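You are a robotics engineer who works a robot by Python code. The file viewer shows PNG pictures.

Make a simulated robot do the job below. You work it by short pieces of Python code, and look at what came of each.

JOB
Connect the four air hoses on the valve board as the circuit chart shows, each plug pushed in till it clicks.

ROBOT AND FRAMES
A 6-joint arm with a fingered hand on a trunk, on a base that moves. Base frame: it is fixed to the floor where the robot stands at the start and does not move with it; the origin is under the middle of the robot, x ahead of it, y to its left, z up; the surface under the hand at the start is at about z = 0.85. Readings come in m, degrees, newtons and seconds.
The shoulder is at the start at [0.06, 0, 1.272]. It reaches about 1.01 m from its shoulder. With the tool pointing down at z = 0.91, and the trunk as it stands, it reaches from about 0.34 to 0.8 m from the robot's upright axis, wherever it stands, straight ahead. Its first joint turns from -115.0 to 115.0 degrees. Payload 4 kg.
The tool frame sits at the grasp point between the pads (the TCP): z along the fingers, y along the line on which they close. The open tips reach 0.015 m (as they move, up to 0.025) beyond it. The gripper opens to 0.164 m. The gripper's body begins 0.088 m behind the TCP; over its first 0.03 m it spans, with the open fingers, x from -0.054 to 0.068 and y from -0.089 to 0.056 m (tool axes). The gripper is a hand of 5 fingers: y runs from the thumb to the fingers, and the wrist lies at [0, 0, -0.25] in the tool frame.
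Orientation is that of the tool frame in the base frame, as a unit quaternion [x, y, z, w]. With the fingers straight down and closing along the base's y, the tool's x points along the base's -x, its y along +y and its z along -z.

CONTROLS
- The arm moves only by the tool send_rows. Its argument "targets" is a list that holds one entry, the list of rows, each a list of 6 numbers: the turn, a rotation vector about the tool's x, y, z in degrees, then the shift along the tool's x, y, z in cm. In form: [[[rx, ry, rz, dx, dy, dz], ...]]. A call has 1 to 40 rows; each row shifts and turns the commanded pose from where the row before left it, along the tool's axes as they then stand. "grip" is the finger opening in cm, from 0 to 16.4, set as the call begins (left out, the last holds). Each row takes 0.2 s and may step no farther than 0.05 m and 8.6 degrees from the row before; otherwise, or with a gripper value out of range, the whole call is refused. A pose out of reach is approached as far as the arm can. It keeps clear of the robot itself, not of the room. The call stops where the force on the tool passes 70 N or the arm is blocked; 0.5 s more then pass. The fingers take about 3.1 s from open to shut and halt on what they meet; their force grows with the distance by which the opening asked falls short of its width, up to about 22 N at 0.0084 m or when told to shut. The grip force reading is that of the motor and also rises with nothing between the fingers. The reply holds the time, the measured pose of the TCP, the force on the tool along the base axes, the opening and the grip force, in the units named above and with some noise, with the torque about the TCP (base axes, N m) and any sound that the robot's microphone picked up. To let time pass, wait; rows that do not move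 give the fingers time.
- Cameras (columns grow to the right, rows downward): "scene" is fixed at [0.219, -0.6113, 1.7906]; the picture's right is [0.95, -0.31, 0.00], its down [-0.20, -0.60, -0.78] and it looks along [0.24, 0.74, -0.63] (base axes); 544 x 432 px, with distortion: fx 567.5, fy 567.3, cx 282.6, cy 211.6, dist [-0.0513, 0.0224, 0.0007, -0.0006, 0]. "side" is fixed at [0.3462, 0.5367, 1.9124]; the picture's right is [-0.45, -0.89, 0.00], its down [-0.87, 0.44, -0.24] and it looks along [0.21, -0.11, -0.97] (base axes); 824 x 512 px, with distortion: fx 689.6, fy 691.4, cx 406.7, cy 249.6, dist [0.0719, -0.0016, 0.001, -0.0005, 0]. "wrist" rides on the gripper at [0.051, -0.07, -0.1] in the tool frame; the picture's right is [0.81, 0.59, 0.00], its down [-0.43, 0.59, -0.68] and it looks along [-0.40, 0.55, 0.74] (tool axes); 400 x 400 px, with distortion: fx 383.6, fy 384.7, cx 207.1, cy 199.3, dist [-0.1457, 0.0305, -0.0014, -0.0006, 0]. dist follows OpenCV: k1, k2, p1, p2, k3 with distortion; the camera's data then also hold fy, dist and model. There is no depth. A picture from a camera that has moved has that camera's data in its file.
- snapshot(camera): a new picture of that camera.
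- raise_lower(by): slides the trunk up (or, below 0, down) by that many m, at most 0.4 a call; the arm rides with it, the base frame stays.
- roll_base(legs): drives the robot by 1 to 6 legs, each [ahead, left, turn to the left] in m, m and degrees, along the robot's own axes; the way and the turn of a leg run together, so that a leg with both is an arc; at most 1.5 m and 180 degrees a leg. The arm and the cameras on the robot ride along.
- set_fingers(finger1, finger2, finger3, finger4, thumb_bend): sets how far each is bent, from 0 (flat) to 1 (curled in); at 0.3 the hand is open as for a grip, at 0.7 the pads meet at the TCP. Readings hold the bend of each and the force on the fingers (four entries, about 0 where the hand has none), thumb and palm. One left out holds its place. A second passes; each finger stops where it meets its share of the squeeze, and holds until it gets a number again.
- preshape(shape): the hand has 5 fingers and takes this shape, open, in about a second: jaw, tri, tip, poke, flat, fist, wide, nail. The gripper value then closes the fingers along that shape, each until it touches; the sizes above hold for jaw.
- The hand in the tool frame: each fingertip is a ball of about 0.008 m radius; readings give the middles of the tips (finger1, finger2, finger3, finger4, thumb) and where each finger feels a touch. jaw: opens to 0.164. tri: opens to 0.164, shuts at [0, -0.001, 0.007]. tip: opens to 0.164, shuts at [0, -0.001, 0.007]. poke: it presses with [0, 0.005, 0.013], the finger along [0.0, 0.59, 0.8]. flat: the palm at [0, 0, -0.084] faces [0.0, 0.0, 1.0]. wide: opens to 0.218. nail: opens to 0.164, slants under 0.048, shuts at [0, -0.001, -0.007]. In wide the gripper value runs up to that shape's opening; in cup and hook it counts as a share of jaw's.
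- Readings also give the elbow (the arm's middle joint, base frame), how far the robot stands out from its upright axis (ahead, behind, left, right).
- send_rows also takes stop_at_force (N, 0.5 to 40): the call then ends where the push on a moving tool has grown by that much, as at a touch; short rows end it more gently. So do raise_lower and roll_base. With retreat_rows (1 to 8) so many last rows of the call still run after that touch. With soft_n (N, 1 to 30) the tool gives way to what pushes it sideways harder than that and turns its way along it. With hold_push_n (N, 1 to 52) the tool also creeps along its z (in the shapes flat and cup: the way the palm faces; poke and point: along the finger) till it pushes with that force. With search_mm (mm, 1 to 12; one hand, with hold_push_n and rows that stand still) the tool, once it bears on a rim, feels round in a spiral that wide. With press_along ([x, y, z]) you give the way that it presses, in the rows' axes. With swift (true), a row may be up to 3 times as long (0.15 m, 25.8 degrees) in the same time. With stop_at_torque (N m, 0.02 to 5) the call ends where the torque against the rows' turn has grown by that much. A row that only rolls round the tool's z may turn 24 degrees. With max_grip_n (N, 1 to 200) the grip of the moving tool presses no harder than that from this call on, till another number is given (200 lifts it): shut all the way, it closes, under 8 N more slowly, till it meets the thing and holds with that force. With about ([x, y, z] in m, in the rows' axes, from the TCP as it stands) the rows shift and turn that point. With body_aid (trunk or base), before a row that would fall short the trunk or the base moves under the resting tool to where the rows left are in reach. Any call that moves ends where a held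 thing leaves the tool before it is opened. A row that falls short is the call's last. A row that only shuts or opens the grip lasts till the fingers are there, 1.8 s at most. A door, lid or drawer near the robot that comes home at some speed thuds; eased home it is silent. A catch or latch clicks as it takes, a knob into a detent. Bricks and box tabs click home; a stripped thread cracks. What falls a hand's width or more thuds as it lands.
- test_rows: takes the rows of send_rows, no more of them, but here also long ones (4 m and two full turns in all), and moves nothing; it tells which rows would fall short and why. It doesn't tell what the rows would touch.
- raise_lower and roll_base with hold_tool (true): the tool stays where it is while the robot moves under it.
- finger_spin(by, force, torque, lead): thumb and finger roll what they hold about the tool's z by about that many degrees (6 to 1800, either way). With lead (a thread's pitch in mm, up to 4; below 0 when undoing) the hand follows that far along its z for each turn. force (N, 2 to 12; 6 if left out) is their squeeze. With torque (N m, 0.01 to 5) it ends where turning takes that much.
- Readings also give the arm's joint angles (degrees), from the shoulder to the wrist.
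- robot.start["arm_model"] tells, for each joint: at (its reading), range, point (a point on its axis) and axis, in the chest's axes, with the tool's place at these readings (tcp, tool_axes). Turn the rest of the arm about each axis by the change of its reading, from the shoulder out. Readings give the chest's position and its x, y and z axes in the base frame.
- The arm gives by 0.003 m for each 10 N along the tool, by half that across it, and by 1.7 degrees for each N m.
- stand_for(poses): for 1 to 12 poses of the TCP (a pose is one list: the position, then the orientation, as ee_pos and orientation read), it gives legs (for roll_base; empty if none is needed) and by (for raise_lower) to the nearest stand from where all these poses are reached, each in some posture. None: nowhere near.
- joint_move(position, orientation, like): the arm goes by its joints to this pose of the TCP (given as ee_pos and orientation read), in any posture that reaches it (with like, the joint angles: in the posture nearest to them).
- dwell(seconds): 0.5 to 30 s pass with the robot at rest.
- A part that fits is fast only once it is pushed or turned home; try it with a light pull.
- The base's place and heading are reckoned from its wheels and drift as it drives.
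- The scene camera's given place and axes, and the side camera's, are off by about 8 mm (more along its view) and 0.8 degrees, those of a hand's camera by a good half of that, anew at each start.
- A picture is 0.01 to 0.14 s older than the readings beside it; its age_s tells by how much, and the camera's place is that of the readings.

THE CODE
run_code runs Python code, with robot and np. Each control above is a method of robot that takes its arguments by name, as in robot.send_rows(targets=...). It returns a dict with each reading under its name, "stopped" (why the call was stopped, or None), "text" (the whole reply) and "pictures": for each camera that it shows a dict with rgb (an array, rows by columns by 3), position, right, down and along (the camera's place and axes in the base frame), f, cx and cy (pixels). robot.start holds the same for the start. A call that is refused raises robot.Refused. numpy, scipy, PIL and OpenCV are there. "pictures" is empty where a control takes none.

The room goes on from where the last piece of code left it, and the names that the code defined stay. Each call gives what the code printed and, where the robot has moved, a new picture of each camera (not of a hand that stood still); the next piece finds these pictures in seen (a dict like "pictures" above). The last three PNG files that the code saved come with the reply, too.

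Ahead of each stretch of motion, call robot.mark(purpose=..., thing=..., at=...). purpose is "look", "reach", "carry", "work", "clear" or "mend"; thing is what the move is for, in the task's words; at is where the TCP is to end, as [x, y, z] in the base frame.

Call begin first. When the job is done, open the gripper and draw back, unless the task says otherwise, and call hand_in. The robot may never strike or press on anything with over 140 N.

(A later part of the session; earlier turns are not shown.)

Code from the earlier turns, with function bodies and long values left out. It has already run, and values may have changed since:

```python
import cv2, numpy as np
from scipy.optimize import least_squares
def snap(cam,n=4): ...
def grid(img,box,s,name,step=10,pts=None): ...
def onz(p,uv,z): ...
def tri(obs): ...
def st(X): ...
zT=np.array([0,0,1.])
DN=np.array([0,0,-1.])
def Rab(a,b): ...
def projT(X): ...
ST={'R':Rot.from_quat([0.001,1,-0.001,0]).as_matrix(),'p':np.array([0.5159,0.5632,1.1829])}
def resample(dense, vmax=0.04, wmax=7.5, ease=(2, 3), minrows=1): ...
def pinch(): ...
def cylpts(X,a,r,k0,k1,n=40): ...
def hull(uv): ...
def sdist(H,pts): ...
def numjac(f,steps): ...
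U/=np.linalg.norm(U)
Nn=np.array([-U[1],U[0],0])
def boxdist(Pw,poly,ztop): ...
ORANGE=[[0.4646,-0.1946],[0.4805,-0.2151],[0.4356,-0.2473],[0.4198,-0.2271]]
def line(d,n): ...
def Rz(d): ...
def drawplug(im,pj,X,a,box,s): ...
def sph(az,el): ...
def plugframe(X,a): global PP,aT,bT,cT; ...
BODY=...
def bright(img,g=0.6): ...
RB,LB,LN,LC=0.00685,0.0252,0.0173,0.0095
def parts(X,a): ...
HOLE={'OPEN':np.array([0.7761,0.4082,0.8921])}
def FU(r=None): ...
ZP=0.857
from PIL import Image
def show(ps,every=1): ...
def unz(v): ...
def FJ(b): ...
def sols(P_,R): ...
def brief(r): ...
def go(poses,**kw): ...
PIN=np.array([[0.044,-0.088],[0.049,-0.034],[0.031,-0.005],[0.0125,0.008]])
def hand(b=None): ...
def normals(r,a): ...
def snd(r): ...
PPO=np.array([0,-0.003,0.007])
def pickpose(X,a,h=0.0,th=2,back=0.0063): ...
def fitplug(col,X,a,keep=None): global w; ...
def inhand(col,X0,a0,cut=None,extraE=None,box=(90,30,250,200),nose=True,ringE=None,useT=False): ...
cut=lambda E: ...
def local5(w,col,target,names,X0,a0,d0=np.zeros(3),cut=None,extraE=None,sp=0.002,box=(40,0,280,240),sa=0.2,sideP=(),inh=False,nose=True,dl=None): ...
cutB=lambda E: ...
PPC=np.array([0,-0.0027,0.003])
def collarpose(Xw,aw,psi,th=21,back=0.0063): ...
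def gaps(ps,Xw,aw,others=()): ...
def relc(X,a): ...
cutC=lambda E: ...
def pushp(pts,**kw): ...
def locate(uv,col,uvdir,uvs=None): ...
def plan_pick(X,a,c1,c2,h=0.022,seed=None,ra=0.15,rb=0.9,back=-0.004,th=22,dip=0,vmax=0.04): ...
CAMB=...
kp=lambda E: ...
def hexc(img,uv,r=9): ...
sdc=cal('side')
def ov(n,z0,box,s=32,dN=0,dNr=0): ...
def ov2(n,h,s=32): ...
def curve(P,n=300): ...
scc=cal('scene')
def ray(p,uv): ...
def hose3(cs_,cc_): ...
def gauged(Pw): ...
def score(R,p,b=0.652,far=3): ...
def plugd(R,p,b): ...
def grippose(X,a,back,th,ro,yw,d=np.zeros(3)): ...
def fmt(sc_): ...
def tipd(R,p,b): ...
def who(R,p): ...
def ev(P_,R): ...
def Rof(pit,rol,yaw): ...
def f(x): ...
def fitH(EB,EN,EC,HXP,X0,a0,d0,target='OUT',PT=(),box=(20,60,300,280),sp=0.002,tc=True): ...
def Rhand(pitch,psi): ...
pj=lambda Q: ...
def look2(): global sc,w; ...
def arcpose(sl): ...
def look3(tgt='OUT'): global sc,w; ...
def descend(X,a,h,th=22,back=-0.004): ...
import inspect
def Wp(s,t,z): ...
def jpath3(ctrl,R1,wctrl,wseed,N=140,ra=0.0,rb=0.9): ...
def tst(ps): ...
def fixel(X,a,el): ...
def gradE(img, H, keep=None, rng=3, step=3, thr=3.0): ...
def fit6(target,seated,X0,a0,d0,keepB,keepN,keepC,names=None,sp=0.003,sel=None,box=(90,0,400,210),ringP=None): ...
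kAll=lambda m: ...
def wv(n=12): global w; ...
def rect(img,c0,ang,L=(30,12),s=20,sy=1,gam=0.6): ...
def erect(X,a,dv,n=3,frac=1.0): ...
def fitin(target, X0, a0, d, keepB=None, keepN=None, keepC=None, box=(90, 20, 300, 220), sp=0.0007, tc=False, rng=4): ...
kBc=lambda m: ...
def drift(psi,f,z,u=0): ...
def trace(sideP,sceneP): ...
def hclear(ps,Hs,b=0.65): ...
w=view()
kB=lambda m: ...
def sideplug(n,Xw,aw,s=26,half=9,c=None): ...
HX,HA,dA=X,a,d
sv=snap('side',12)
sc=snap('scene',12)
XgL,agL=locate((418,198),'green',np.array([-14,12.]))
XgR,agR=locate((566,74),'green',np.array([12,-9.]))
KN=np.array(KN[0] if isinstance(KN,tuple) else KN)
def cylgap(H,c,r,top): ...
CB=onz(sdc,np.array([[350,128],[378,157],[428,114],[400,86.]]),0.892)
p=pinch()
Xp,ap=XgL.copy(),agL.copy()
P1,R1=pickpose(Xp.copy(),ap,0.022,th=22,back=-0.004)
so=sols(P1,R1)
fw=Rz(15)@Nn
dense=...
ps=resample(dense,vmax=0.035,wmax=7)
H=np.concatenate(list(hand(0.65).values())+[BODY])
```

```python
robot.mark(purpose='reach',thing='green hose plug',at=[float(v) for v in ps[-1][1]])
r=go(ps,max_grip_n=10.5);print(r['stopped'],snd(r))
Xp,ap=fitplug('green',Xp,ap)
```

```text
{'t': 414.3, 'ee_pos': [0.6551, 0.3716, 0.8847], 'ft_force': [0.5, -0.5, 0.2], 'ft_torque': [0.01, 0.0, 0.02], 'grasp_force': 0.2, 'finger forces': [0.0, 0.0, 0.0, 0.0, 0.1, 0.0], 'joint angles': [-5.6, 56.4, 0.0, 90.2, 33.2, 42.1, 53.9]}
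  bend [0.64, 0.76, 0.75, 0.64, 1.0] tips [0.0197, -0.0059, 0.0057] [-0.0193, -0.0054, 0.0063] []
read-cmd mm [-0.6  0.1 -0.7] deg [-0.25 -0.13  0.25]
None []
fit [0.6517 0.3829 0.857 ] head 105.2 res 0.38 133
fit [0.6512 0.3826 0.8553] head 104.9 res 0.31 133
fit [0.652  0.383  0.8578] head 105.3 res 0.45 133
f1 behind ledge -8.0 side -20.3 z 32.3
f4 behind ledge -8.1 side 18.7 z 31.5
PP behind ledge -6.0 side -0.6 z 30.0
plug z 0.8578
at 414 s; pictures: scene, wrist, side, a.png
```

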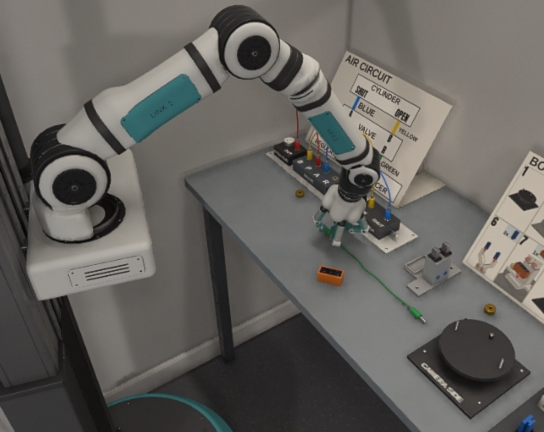

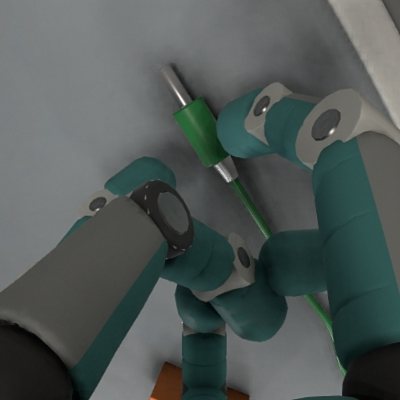

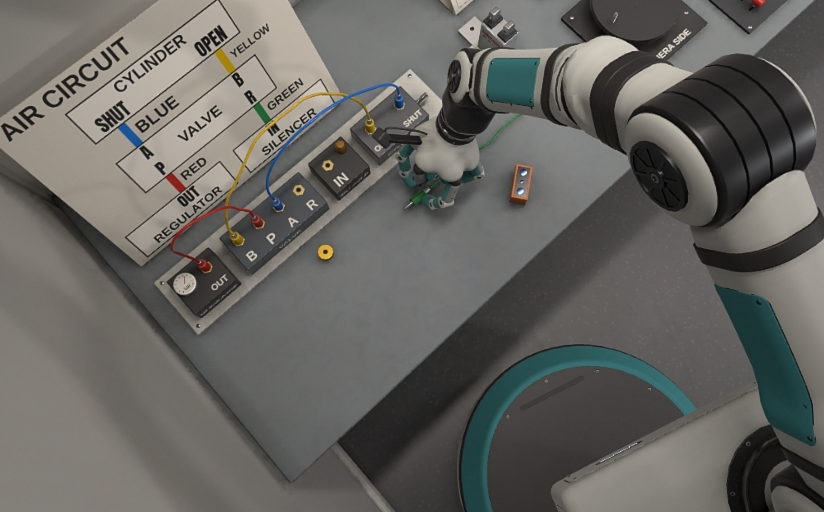

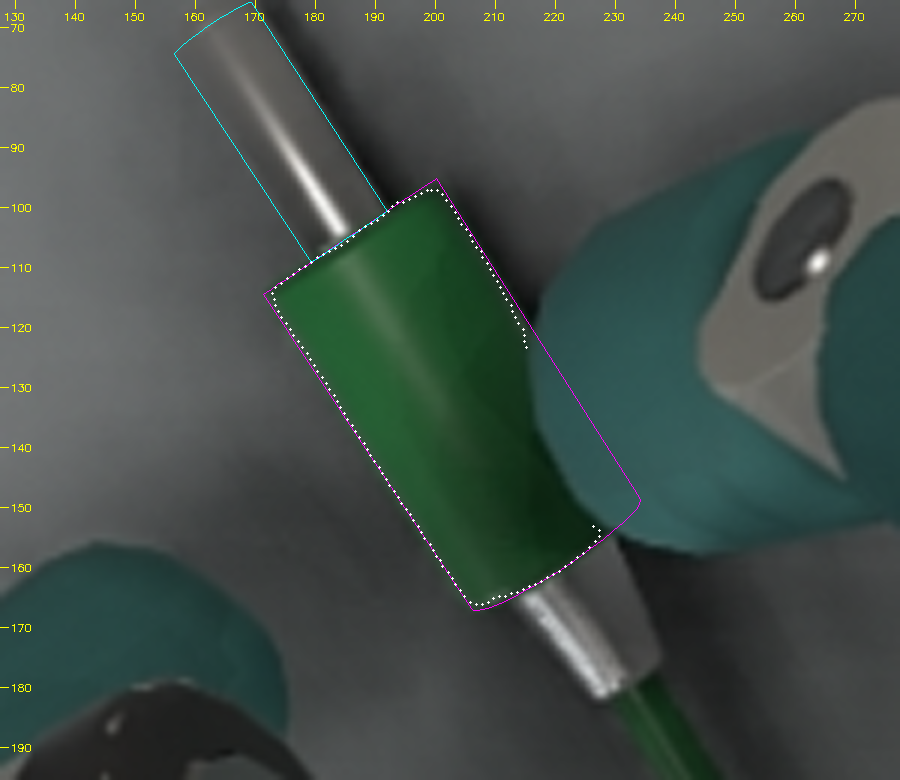

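```python
Xq=Xp.copy();Xq[2]=0.8603
ps=descend(Xq,ap,-0.001)
r=go(ps+[ps[-1]]);print(FU(r))
Xp2,ap2=fitplug('green',Xp,ap)
def fitfree(X0,a0,keepB,keepC=kAll,keepN=kAll,el=None,box=(90,30,280,220),rng=4):
    img=w['rgb'];X,a=X0,a0
    for it in range(3):
        P_=parts(X,a);Hb=hull(projT(cylpts(X,a,RB+0.0007,-LB/2-0.0007,LB/2+0.0007)));Hn=hull(projT(cylpts(X,a,0.0037,LB/2,LB/2+LN)));Hc=hull(projT(cylpts(X,a,0.005,-LB/2-LC,-LB/2)))
        ins=lambda H,m:sdist(H,m[None])[0]>0;rg=rng if it==0 else 2.5
        ed={'body':gradE(img,hull(projT(P_['body'])),lambda m:keepB(m) and not ins(Hn,m) and not ins(Hc,m),rng=rg,thr=1.5),
            'nose':gradE(img,hull(projT(P_['nose'])),lambda m:keepN(m) and not ins(Hb,m),step=2,rng=rg),
            'collar':gradE(img,hull(projT(P_['collar'])),lambda m:keepC(m) and not ins(Hb,m),thr=2,rng=rg)}
        def f(x):
            X=x[:3];a=sph(x[3],x[4]);P_=parts(X,a);r=[(sdist(hull(projT(P_[n])),E)-x[5])/0.6 for n,E in ed.items() if len(E)]
            r.append((a-a0)/0.2);r.append([(x[5]-0.4)/0.2])
            if el: r.append([(np.degrees(x[4])-el[0])/el[1]])
            return np.concatenate(r)
        stp=[1e-4]*3+[3e-3]*2+[.1];s=least_squares(f,np.r_[X,np.arctan2(a[1],a[0]),np.arcsin(a[2]),0.4],x_scale=np.array(stp)*10,loss='soft_l1',jac=numjac(f,stp));x=s.x;X=x[:3];a=sph(x[3],x[4])
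    b=zT-a*(a@zT);b/=np.linalg.norm(b);m=X-np.array([0,-0.004,0.007])
    print('X',X.round(4),'az/el',np.degrees(x[3:5]).round(1),'bias %.2f res %.2f'%(x[5],np.abs(s.fun).mean()),'closed tips: behind %.1f outside %.1f'%((m@a-LB/2)*1e3,m@b*1e3))
    im=grid(bright(img),box,5,None,10);drawplug(im,projT,X,a,box,5)
    for q in np.concatenate(list(ed.values())): cv2.circle(im,tuple(np.round((q-box[:2]+0.5)*5).astype(int).tolist()),1,(255,255,255),-1)
    Image.fromarray(im).save('b.png');return X,a
wv(12);X,a=fitfree(ST['R'].T@(Xp2-ST['p']),ST['R'].T@ap2,kAll,keepN=lambda m:False,keepC=lambda m:False,el=(22,0.7))
```

```text
{'t': 416.0, 'ee_pos': [0.6563, 0.37, 0.866], 'ft_force': [0.1, 0.0, 0.1], 'ft_torque': [0.03, -0.01, 0.03], 'grasp_force': 0.1, 'finger forces': [0.0, 0.1, 0.1, 0.0, 0.0, 0.1], 'joint angles': [-5.5, 59.1, 0.0, 88.6, 33.4, 41.5, 52.7]}
  bend [0.64, 0.76, 0.75, 0.64, 1.0] tips [0.0197, -0.0059, 0.0057] [-0.0193, -0.0054, 0.0063] []
read-cmd mm [0.6 0.5 0.3] deg [-0.35 -0.01  0.17]
[0.  0.1 0.1]
fit [0.6517 0.3826 0.857 ] head 104.1 res 0.52 184
fit [0.6511 0.3824 0.8554] head 103.9 res 0.45 184
fit [0.652  0.3828 0.8579] head 104.1 res 0.63 184
f1 behind ledge -6.8 side -19.9 z 12.6
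f4 behind ledge -5.7 side 19.1 z 11.8
PP behind ledge -4.2 side -0.3 z 10.3
plug z 0.8579
X [ 0.0003 -0.0099  0.0122] az/el [-88.5  22.2] bias 0.36 res 0.48 closed tips: behind -5.2 outside 2.5
at 416 s; pictures: scene, wrist, side, a.png, b.png
```

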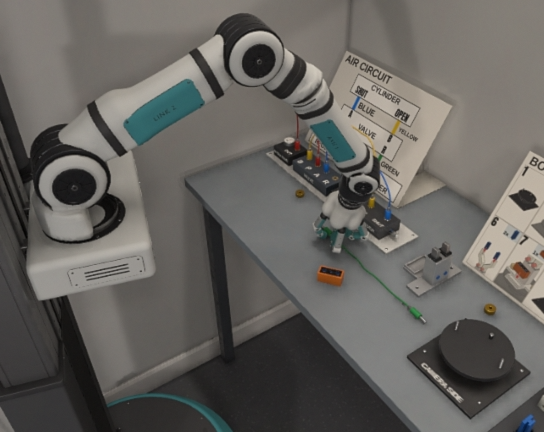

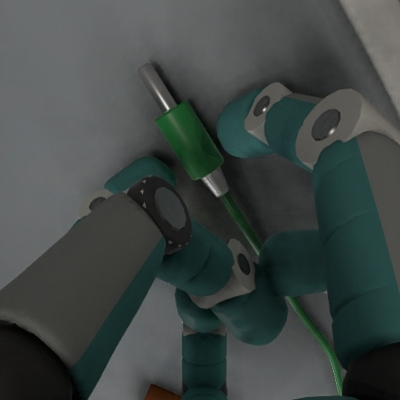

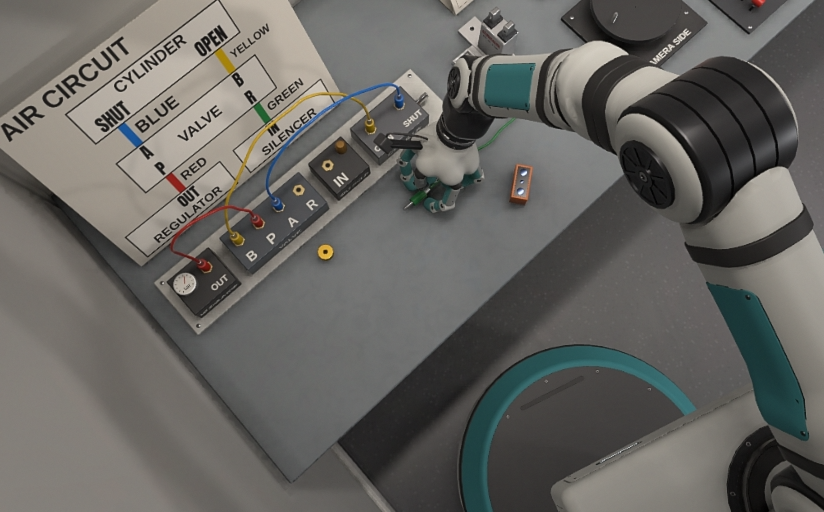

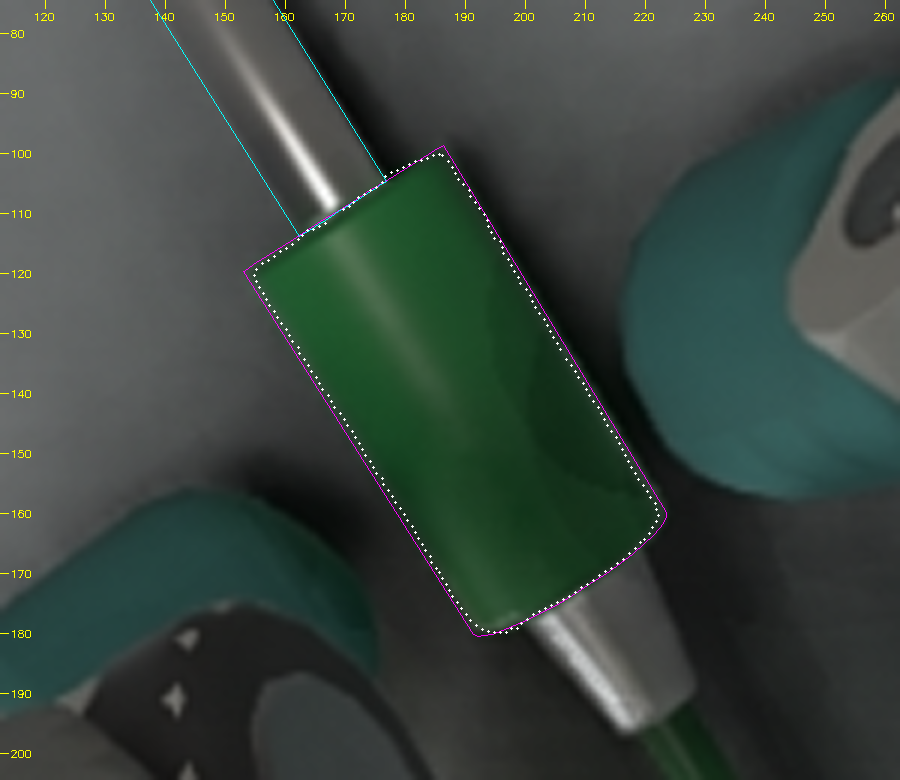

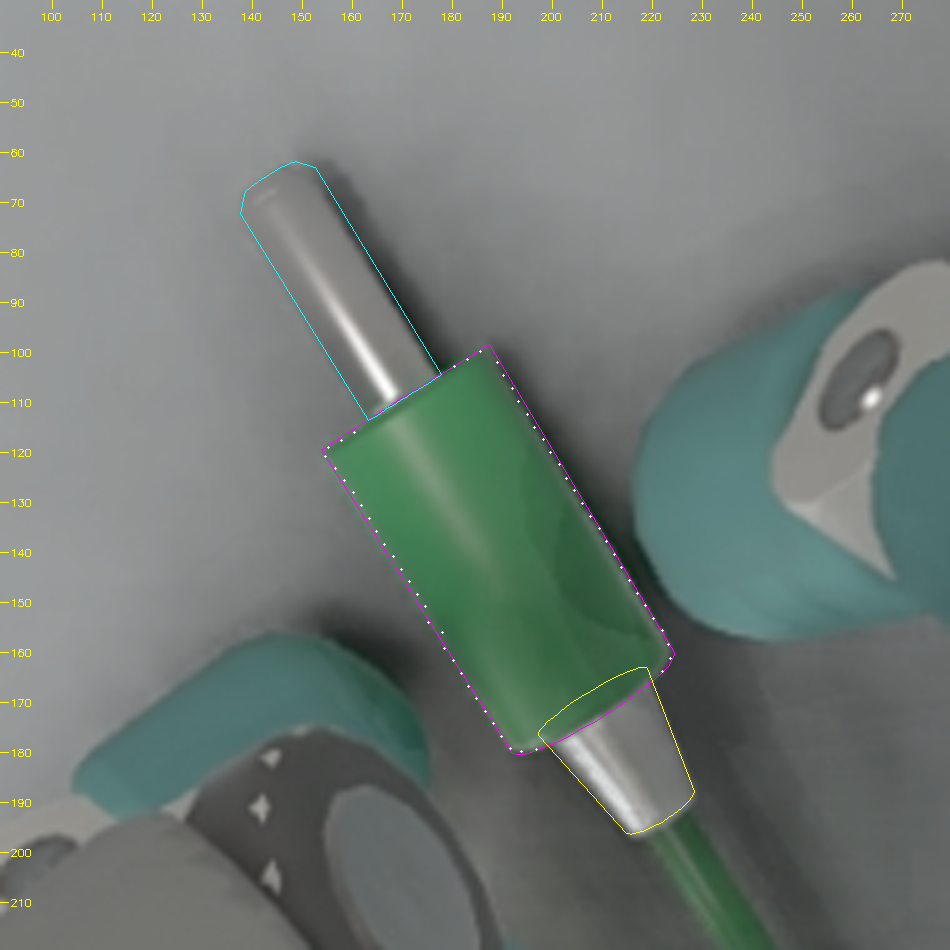

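```python
r=go(line([0,0,-0.001],1))
LAST=robot.set_fingers(finger1=0.74,finger4=0.74);brief(LAST);print(FU(LAST))
wv(8);kB=lambda m:not((m[0]>196 and 124<m[1]<172) or (m[1]>148 and m[0]<197))
HX,HA=fitfree(X,a,kB,keepN=lambda m:False,keepC=lambda m:False,el=(22,1.0));normals(LAST,HA)
```

```text
{'t': 416.6, 'ee_pos': [0.6561, 0.3692, 0.8639], 'ft_force': [0.0, 0.1, 0.5], 'ft_torque': [-0.05, -0.02, -0.04], 'grasp_force': 0.1, 'finger forces': [0.1, 0.0, 0.0, 0.0, 0.1, 0.0], 'joint angles': [-5.4, 59.3, 0.0, 88.3, 33.4, 41.5, 52.7]}
  bend [0.64, 0.76, 0.75, 0.64, 1.0] tips [0.0197, -0.0059, 0.0057] [-0.0193, -0.0054, 0.0063] []
read-cmd mm [ 0.4 -0.3 -0.8] deg [-0.48  0.09  0.2 ]
{'t': 417.9, 'ee_pos': [0.6561, 0.3702, 0.8656], 'ft_force': [-0.7, 0.2, 4.5], 'mean force': [-0.16, -0.1, 1.58], 'ft_torque': [-0.01, 0.06, 0.0], 'grasp_force': 3.4, 'finger forces': [2.5, 0.0, 0.0, 4.7, 0.0, 0.1], 'joint angles': [-5.4, 59.2, 0.0, 88.3, 33.4, 41.6, 52.8]}
  bend [0.67, 0.76, 0.75, 0.66, 1.0] tips [0.0118, -0.0038, 0.0071] [-0.0139, -0.0047, 0.0085] [('touch', [[0.0079, -0.0018, 0.011], None, None, [-0.0123, -0.001, 0.0135], None])]
[ 0.1 -0.2  1.6]
X [ 0.     -0.0102  0.0125] az/el [-88.8  22.2] bias 0.40 res 0.24 closed tips: behind -4.8 outside 2.7
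  f1 force 2.5 touch-tip (a,b,c) mm [-0.5  4.4  3.9]
  f4 force 4.7 touch-tip (a,b,c) mm [-1.5  6.  -1.7]
at 418 s; pictures: scene, wrist, side, b.png
```

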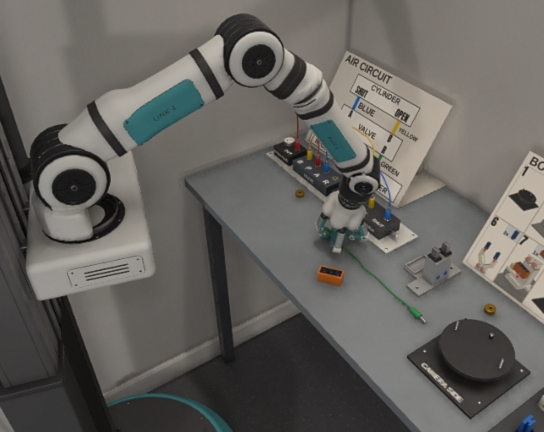

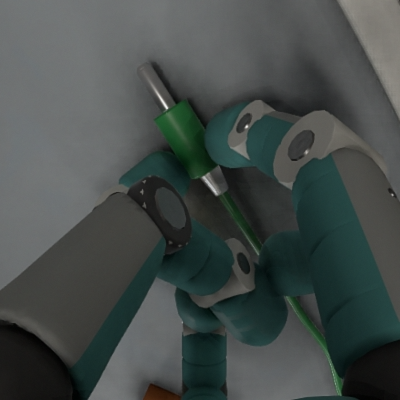

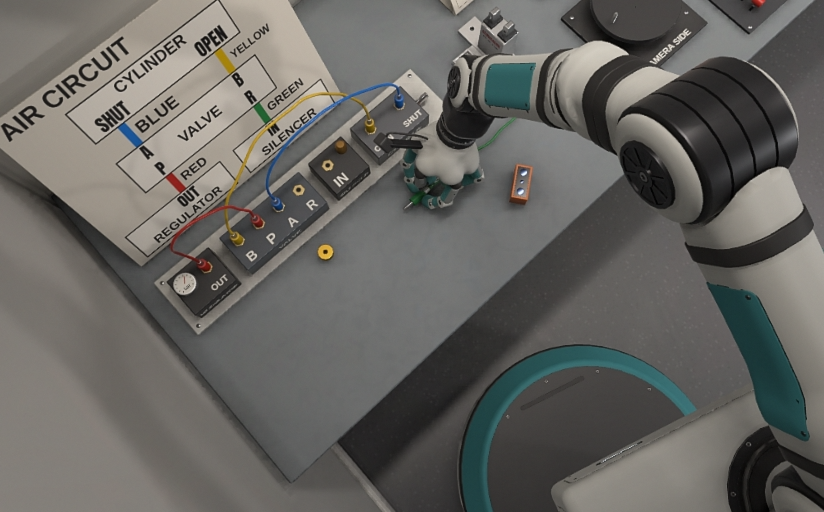

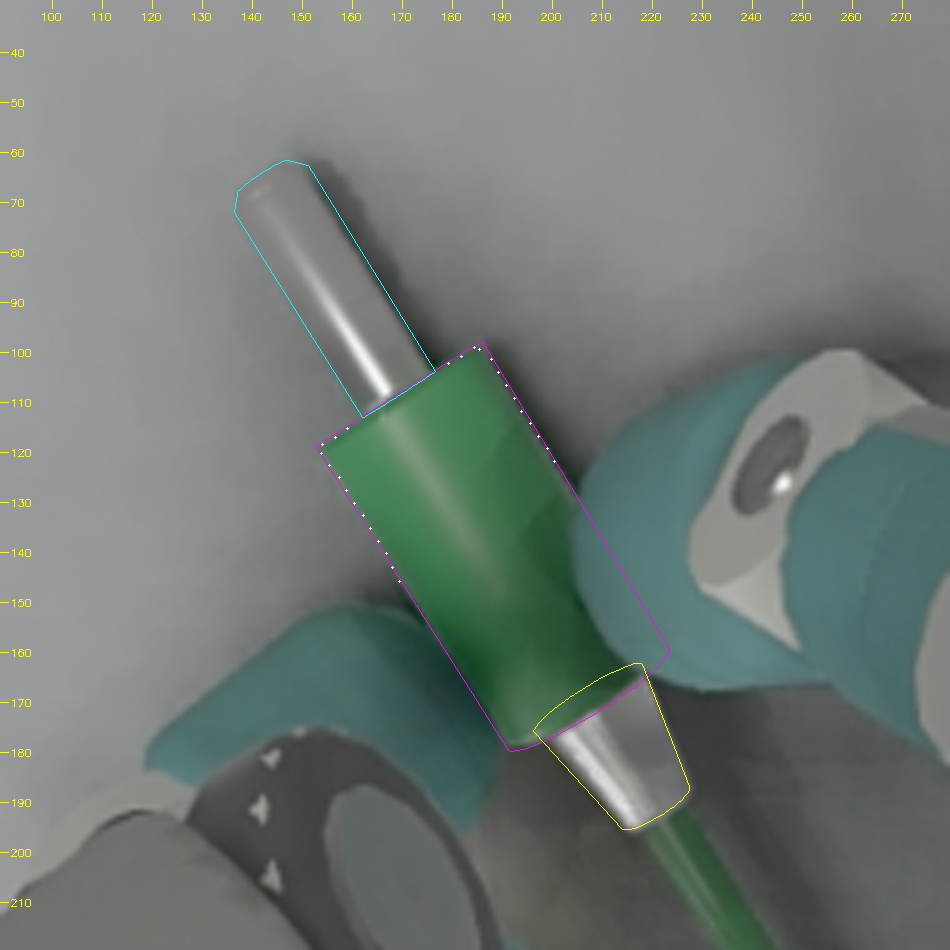

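```python
ps=[(ST['R'],ST['p']+[0,0,h]-U*n_) for h,n_ in ((0.003,0),(0.008,0.0),(0.015,0.001),(0.022,0.003))]
robot.mark(purpose='carry',thing='green hose plug',at=[float(v) for v in ps[-1][1]])
r=go(ps);normals(r,HA);ff=min(r['finger forces'][0],r['finger forces'][3])
if 0.3<ff<2.2:
    LAST=robot.set_fingers(finger1=0.76,finger4=0.76) if ff<1.4 else robot.set_fingers(finger4=0.76);brief(LAST)
wv(12);HX,HA=fitfree(HX,HA,kB,keepN=lambda m:False,keepC=lambda m:False,el=(22,1.5));normals(LAST,HA)
```

```text
{'t': 419.2, 'ee_pos': [0.6546, 0.3718, 0.8861], 'ft_force': [-0.4, 0.1, -0.5], 'ft_torque': [0.01, 0.02, 0.0], 'grasp_force': 1.2, 'finger forces': [1.4, 0.0, 0.0, 1.5, 0.1, 0.1], 'joint angles': [-5.7, 56.3, 0.0, 90.0, 32.7, 42.5, 54.0]}
  bend [0.67, 0.76, 0.75, 0.66, 1.0] tips [0.0118, -0.0038, 0.0071] [-0.0142, -0.003, 0.0083] [('touch', [[0.0055, -0.0034, 0.009], None, None, [-0.007, -0.0034, 0.0105], None])]
read-cmd mm [-0.3 -0.6 -0.6] deg [-0.24  0.01  0.17]
  f1 force 1.4 touch-tip (a,b,c) mm [0.2 2.  6.3]
  f4 force 1.5 touch-tip (a,b,c) mm [ 1.3  1.8 -7.2]
{'t': 420.1, 'ee_pos': [0.6545, 0.3721, 0.8862], 'ft_force': [0.3, -0.1, 0.1], 'mean force': [0.24, -0.09, 0.32], 'ft_torque': [0.02, -0.01, -0.01], 'grasp_force': 1.9, 'finger forces': [2.3, 0.0, 0.1, 2.3, 0.0, 0.0], 'joint angles': [-5.8, 56.3, 0.0, 90.0, 32.8, 42.5, 54.0]}
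  bend [0.67, 0.76, 0.75, 0.67, 1.0] tips [0.0132, -0.0031, 0.0062] [-0.0111, -0.0028, 0.0063] [('touch', [[0.0066, -0.0035, 0.0089], None, None, [-0.006, -0.0026, 0.0094], None])]
X [ 0.0002 -0.0086  0.0139] az/el [-92.9  21.2] bias 0.28 res 0.42 closed tips: behind -5.8 outside 4.8
  f1 force 2.3 touch-tip (a,b,c) mm [1.7 2.3 6.6]
  f4 force 2.3 touch-tip (a,b,c) mm [ 0.7  3.1 -5.1]
at 420 s; pictures: scene, wrist, side, b.png
```

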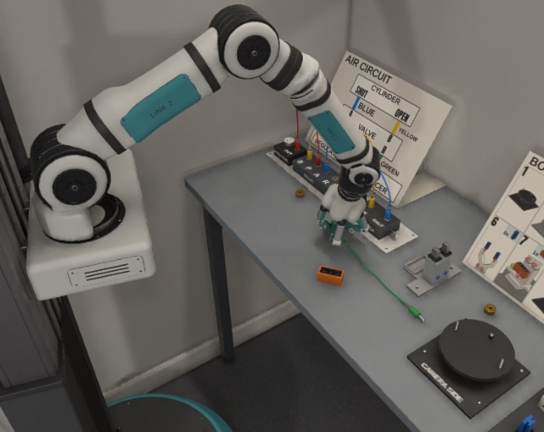

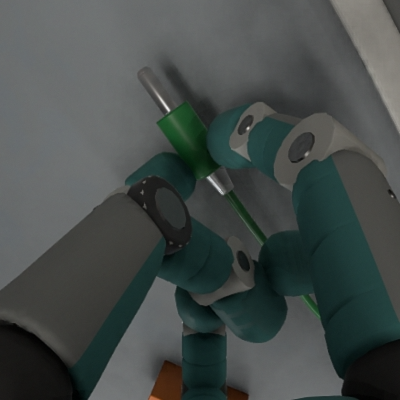

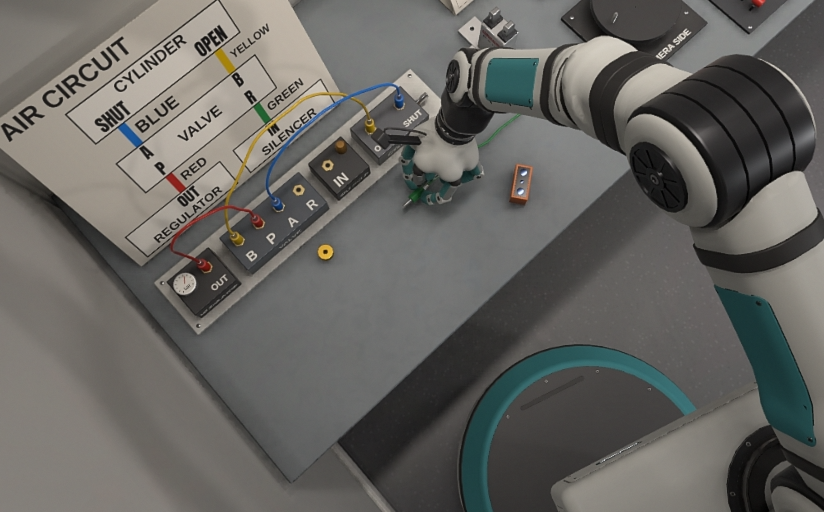

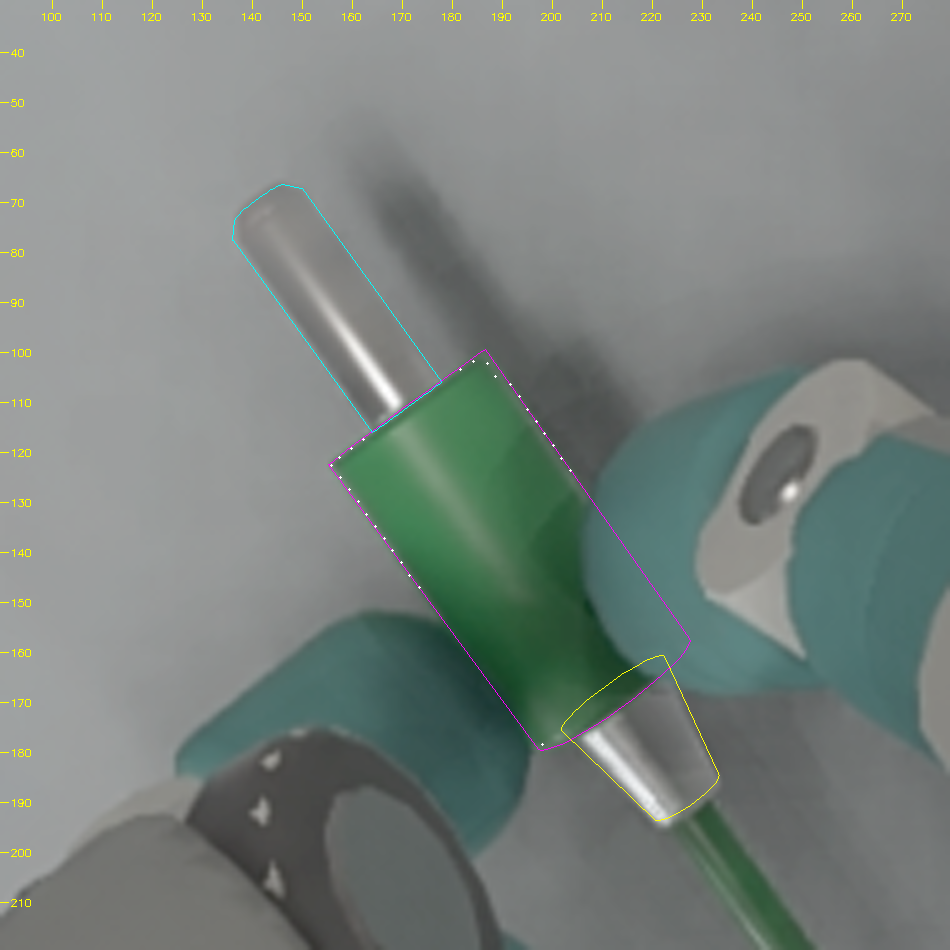

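```python
HX,HA=inhand('green',np.array([0.0005,-0.009,0.012]),HA,cutB,nose=False,useT=True)
plugframe(HX+HA*(LB/2+LN),HA);R1=Rab(DN,Rz(15)@Nn);dR=dA.copy();tg=HOLE['R']+dR+0.0006*U+[0,0,0.007];so=sols(tg,R1);print(so,unz(dR))
p=pinch()
dense=jpath3([p+[0,0,0.05]-0.03*U-0.01*Nn,Wp(.13,-.22,0.92),Wp(.10,-.16,0.96),Wp(.19,-.05,0.965),tg],R1,[(12,20,72),(2,-35,62),(0,-52,15)],[q for q in so if q[4]<0][0][3:],ra=0.03,rb=0.76)
ps=resample(dense,vmax=0.028,wmax=6.5,ease=(2,4));show(ps);tst(ps)
q=XgR-agR*0.0225
for R_,p_ in dense:
    c_=p_+R_@(HX-HA*0.0225);up=-(R_@HA)[2];L=np.sqrt(max((0.276-0.028*up**2-0.004)**2-(c_[2]+0.012*up-ZP)**2,0))-0.008*up;v=(q-c_)*[1,1,0];n_=np.linalg.norm(v)
    if n_>L: q=q-v/n_*(n_-L);dq=v/n_
print('other plug collar ends at',st(q),'dir',dq@U,dq@Nn)
print([round(float((p_+CAMB@R_.T)[:,2].min()),3) for R_,p_ in ps[::3]]);gaps(ps[-3:],HOLE['R']+[0,0,0.04],DN,['A'])
```

```text
X [ 0.0007 -0.0093  0.0122] az/el [-92.5  22.9] bias [0.83 0.3 ] res 0.26 tips behind ledge -4.5, axis outside 3.0
[[-25, 59, 106, -7, -52, 5]] [0.7 1.4 3.4]
q0 [-6. 57. 90. 33. 43. 54.] q1 [-25.  59. 106.  -7. -52.   5.] turn 136.0 direct 127.0
0 [ 0.282 -0.128] 0.885 a [-1.   -0.03 -0.02] z [-0.37  0.01 -0.93] 0.032 [-6. 55. 91. 33. 42. 54.]
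1 [ 0.275 -0.131] 0.891 a [-1.   -0.05 -0.08] z [-0.31  0.02 -0.95] 0.04 [-8. 52. 94. 30. 39. 57.]
2 [ 0.265 -0.136] 0.898 a [-0.98 -0.09 -0.17] z [-0.23  0.07 -0.97] 0.049 [-11.  49.  99.  26.  33.  59.]
3 [ 0.254 -0.142] 0.904 a [-0.96 -0.12 -0.25] z [-0.16  0.12 -0.98] 0.057 [-14.  45. 103.  22.  26.  61.]
4 [ 0.242 -0.147] 0.908 a [-0.93 -0.16 -0.32] z [-0.12  0.19 -0.98] 0.063 [-17.  43. 108.  19.  20.  61.]
5 [ 0.232 -0.151] 0.912 a [-0.91 -0.2  -0.38] z [-0.08  0.25 -0.96] 0.068 [-20.  40. 112.  17.  14.  61.]
6 [ 0.221 -0.155] 0.916 a [-0.87 -0.23 -0.43] z [-0.06  0.32 -0.95] 0.072 [-22.  39. 115.  14.   8.  61.]
7 [ 0.211 -0.158] 0.919 a [-0.84 -0.26 -0.48] z [-0.06  0.38 -0.92] 0.076 [-24.  37. 118.  13.   2.  59.]
8 [ 0.202 -0.16 ] 0.922 a [-0.8  -0.29 -0.53] z [-0.06  0.44 -0.89] 0.08 [-25.  36. 121.  11.  -4.  57.]
9 [ 0.193 -0.162] 0.925 a [-0.76 -0.32 -0.57] z [-0.07  0.5  -0.86] 0.084 [-27.  36. 123.   9. -10.  55.]
10 [ 0.184 -0.163] 0.928 a [-0.71 -0.33 -0.62] z [-0.08  0.55 -0.83] 0.087 [-28.  36. 125.   7. -15.  53.]
11 [ 0.177 -0.162] 0.93 a [-0.66 -0.35 -0.67] z [-0.1   0.6  -0.79] 0.09 [-29.  36. 127.   6. -20.  50.]
12 [ 0.17  -0.161] 0.933 a [-0.61 -0.35 -0.72] z [-0.12  0.64 -0.76] 0.093 [-30.  36. 128.   4. -25.  46.]
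13 [ 0.164 -0.159] 0.935 a [-0.55 -0.35 -0.76] z [-0.14  0.68 -0.72] 0.097 [-30.  37. 129.   3. -30.  42.]
14 [ 0.159 -0.155] 0.938 a [-0.48 -0.33 -0.81] z [-0.17  0.72 -0.68] 0.1 [-31.  37. 129.   2. -34.  38.]
15 [ 0.155 -0.15 ] 0.94 a [-0.42 -0.31 -0.85] z [-0.19  0.75 -0.64] 0.104 [-31.  38. 130.   1. -38.  34.]
16 [ 0.152 -0.143] 0.942 a [-0.35 -0.28 -0.89] z [-0.21  0.77 -0.6 ] 0.108 [-31.  39. 129.  -0. -42.  29.]
17 [ 0.151 -0.135] 0.944 a [-0.27 -0.25 -0.93] z [-0.23  0.8  -0.56] 0.112 [-31.  40. 129.  -1. -45.  24.]
18 [ 0.151 -0.125] 0.945 a [-0.2  -0.2  -0.96] z [-0.24  0.81 -0.53] 0.116 [-31.  42. 128.  -3. -48.  19.]
19 [ 0.152 -0.112] 0.946 a [-0.12 -0.15 -0.98] z [-0.26  0.83 -0.49] 0.112 [-30.  43. 126.  -4. -50.  13.]
20 [ 0.157 -0.095] 0.945 a [-0.04 -0.1  -0.99] z [-0.27  0.84 -0.46] 0.103 [-29.  45. 124.  -6. -51.   8.]
21 [ 0.165 -0.069] 0.942 a [ 0.01 -0.05 -1.  ] z [-0.27  0.86 -0.44] 0.094 [-28.  47. 120.  -7. -52.   5.]
22 [ 0.174 -0.044] 0.934 a [ 0.01 -0.03 -1.  ] z [-0.26  0.87 -0.42] 0.084 [-26.  51. 116.  -7. -52.   5.]
23 [ 0.18  -0.024] 0.924 a [ 0.   -0.02 -1.  ] z [-0.25  0.88 -0.4 ] 0.072 [-26.  53. 112.  -7. -52.   5.]
24 [ 0.182 -0.011] 0.914 a [ 0.   -0.01 -1.  ] z [-0.24  0.89 -0.4 ] 0.061 [-25.  56. 109.  -7. -52.   5.]
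25 [ 0.183 -0.003] 0.907 a [ 0. -0. -1.] z [-0.24  0.89 -0.39] 0.052 [-25.  58. 107.  -7. -52.   5.]
26 [0.182 0.001] 0.902 a [ 0. -0. -1.] z [-0.24  0.89 -0.39] 0.048 [-25.  59. 106.  -7. -52.   5.]
['every row is in reach']
other plug collar ends at [[ 0.3354 -0.1336]] dir 0.9525863233049264 -0.3042684614816369
[1.012, 1.038, 1.046, 1.042, 1.03, 1.011, 0.987, 0.954, 0.919]
[np.float64(7.4), np.float64(5.5), ('A', 28.2)]
[np.float64(-1.4), np.float64(0.4), ('A', 19.6)]
[np.float64(-3.1), np.float64(-0.0), ('A', 15.0)]
at 420 s; pictures: scene, wrist, side, a.png
```

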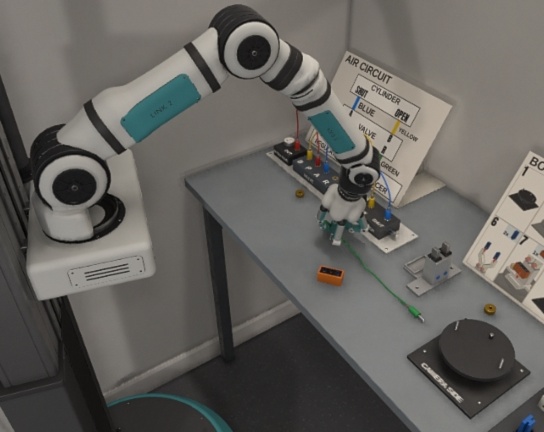

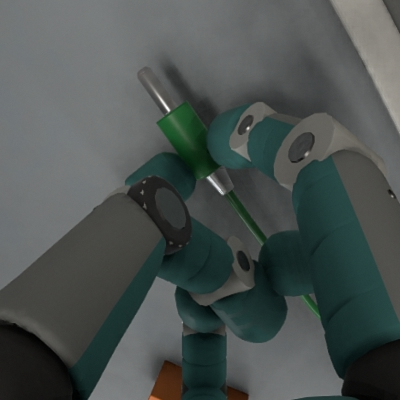

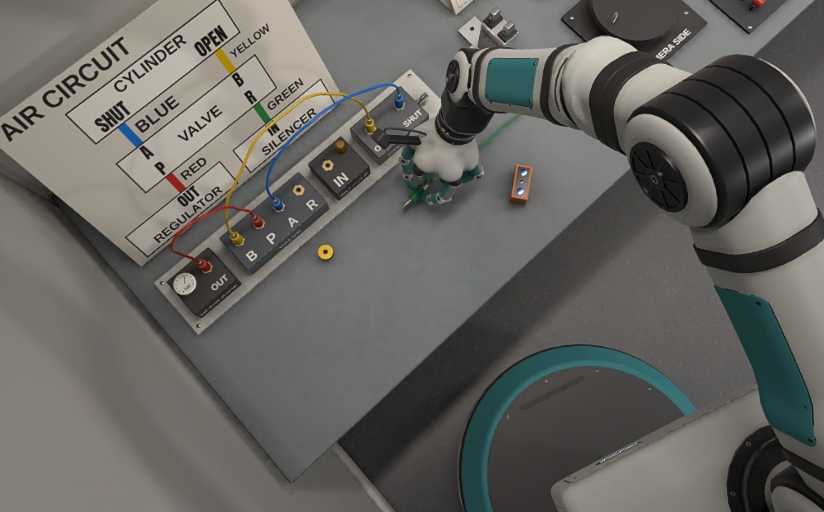

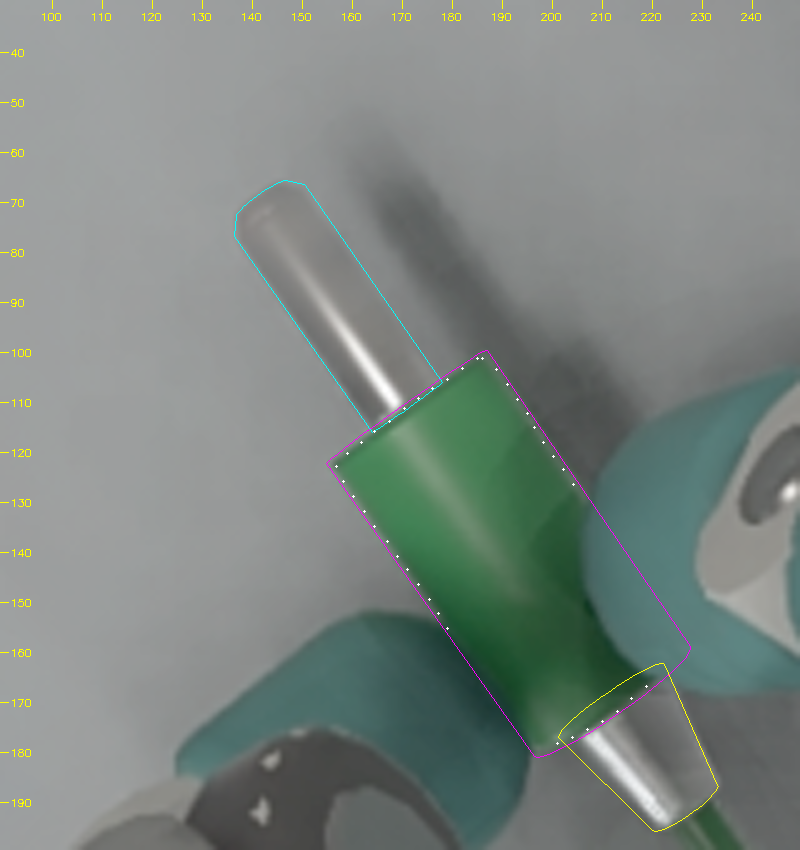

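```python
robot.mark(purpose='carry',thing='green hose plug to valve R',at=[float(v) for v in ps[-1][1]])
r=go(ps);print(r['stopped'],snd(r));normals(r,HA)
wv(16);sv=snap('side',24)
Image.fromarray(grid(bright(w['rgb'],0.7),(0,0,400,250),3,None,20)).save('c.png')
if not r['stopped']:
    X,a,d,e=local5(w,'green','R',['R'],HX,HA,dR,cutB,dl=0.001,nose=False)
    Image.fromarray(sideplug('R',ST['p']-d+w['est'][0]@X,w['est'][0]@a)).save('b.png')
```

```text
{'t': 425.9, 'ee_pos': [0.7286, 0.5475, 0.9443], 'ft_force': [0.0, -0.3, -0.5], 'ft_torque': [-0.03, 0.01, 0.01], 'grasp_force': 1.8, 'finger forces': [2.2, 0.0, 0.0, 2.0, 0.1, 0.0], 'joint angles': [-25.2, 58.5, 0.0, 106.1, -7.5, -51.7, 4.8]}
  bend [0.67, 0.76, 0.75, 0.67, 1.0] tips [0.0132, -0.0031, 0.0062] [-0.0123, -0.004, 0.0079] [('touch', [[0.0064, -0.0045, 0.0079], None, None, [-0.0061, -0.0031, 0.0102], None])]
read-cmd mm [-1.   2.1 -1.2] deg [-0.08  0.35  0.02]
None []
  f1 force 2.2 touch-tip (a,b,c) mm [2.2 0.9 6.7]
  f4 force 2.0 touch-tip (a,b,c) mm [-0.2  2.6 -6.2]
X [ 0.0004 -0.0092  0.0129] az/el [-90.2  21.3] shift [1.1 2.4 3.2] bias [ 0.88  0.3  -0.15] res 0.3 tips behind ledge -5.2 outside 3.4
  hole - tip [ 0.6  1.4 -7. ] sd [0.5 2.5 0.4] nose dir U,N deg [-1.7 -2.2] sd el 3.0
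at 426 s; pictures: scene, wrist, side, c.png, a.png, b.png
```

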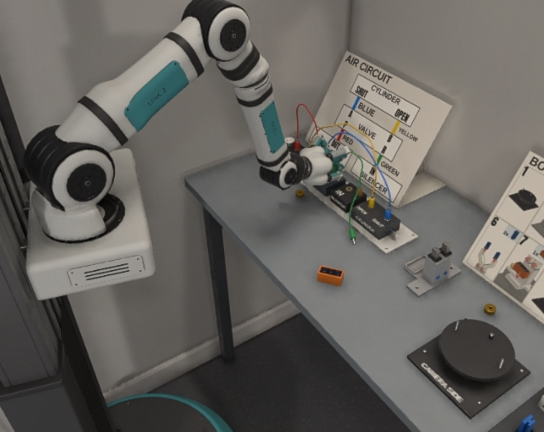

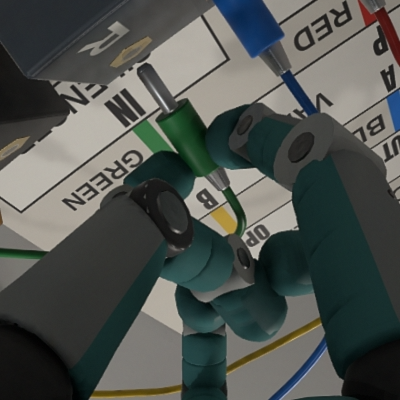

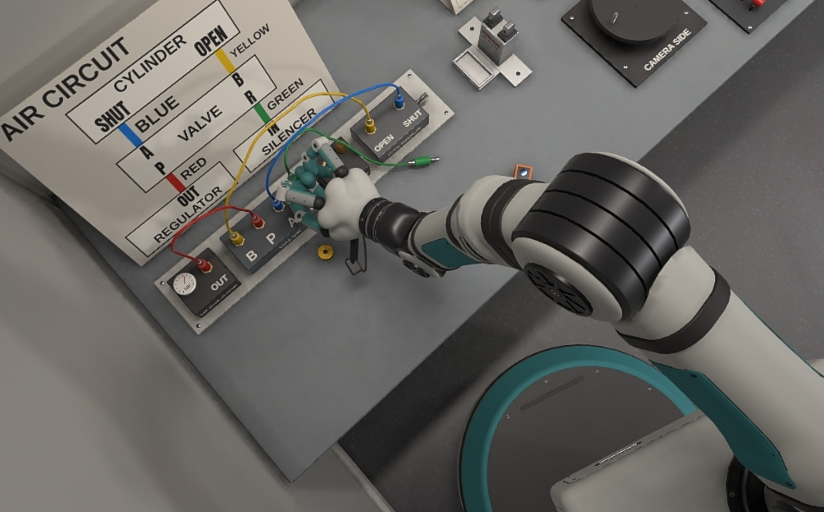

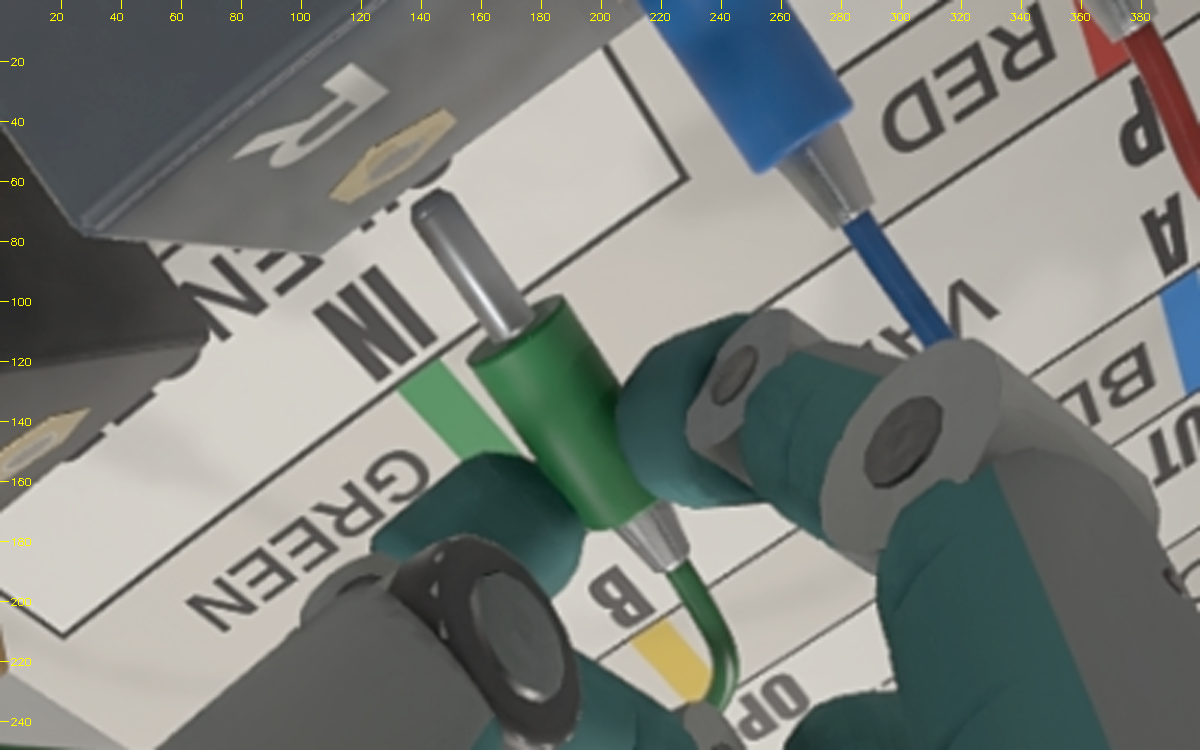

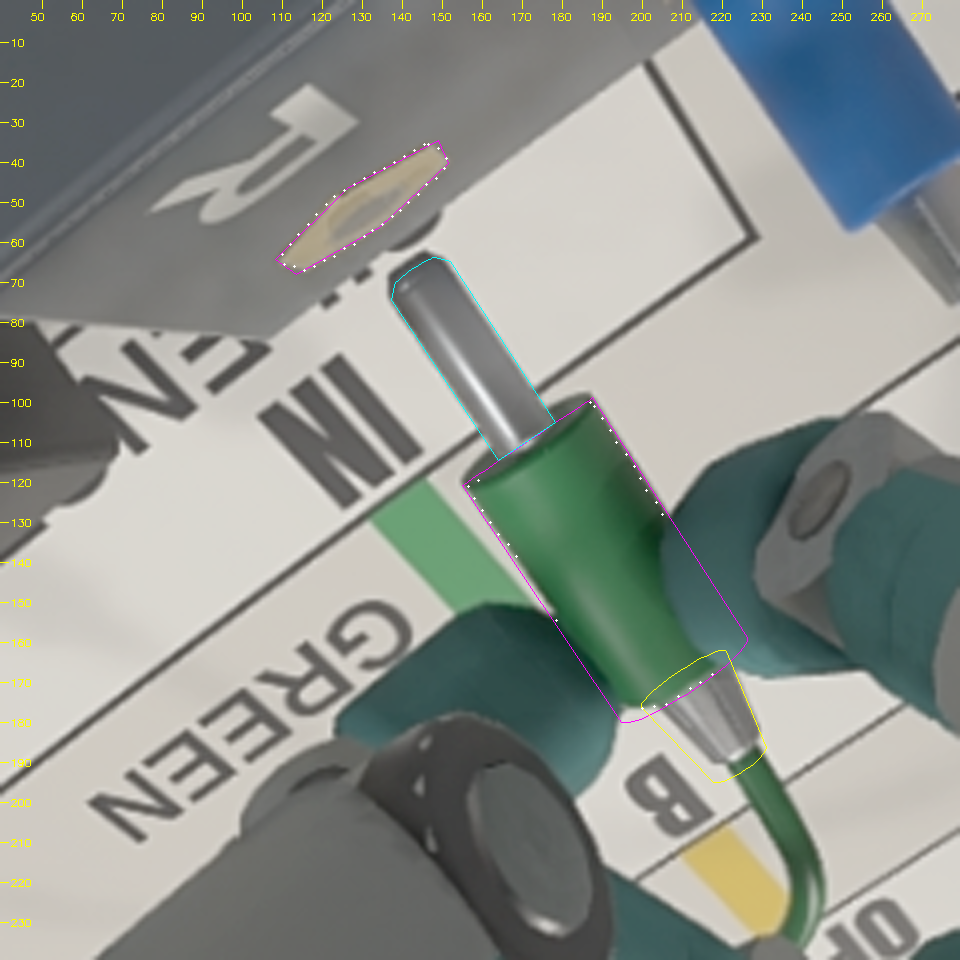

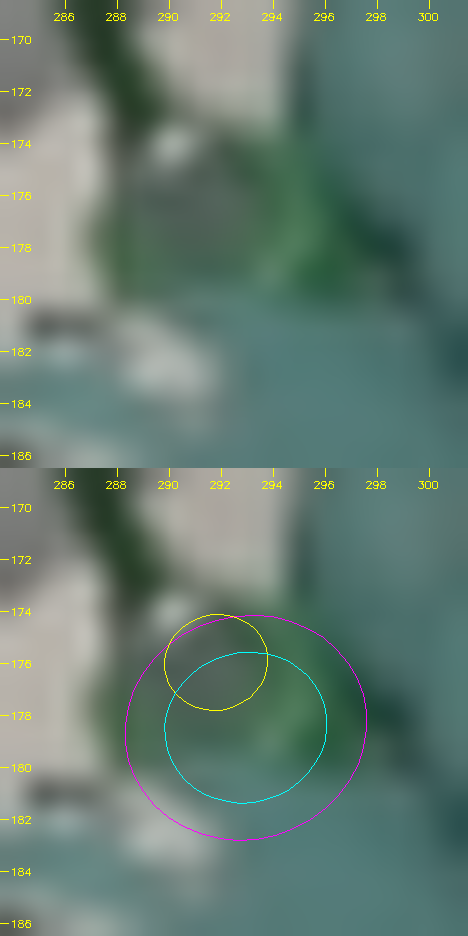

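```python
kB=lambda m:not((m[0]>196 and 124<m[1]<166) or (m[1]>148 and m[0]<197))
kw=dict(names=['R'],box=(60,0,310,210))
X0,a0=fixel(HX,HA,9);args=lambda X0,a0,d0:('R',{'A':lambda m:not(256<m[0]<282 and m[1]>38)},X0,a0,d0,kB,lambda m:not(m[0]>168 and m[1]<101) and not(m[0]<160 and m[1]>102) and m[1]>66,lambda m:m[1]<186 and m[1]>170)
X,a,d,e=fit7(*args(X0,a0,d),**kw)
Image.fromarray(sideplug('R',ST['p']-d+w['est'][0]@X,w['est'][0]@a)).save('b.png')
Image.fromarray(np.hstack([grid(bright(sv['rgb'],0.7),(270,110,450,200),5,None,10),grid(bright(snap('scene',12)['rgb'],0.7),(310,165,400,255),5,None,10)])).save('c.png')
```

```text
X [-0.0015 -0.0091  0.0149] az/el [-99.5  25. ] d [1.5 1.4 3.4] bias [ 0.71 -0.16] res 0.65 behind -4.1 outside 4.6
  hole - tip [-4.1 -4.9 -6.3] sd [0.3 1.7 0.3] nose dir U,N [5.5 3.8] sd el 2.2
at 426 s; pictures: a.png, b.png, c.png
```

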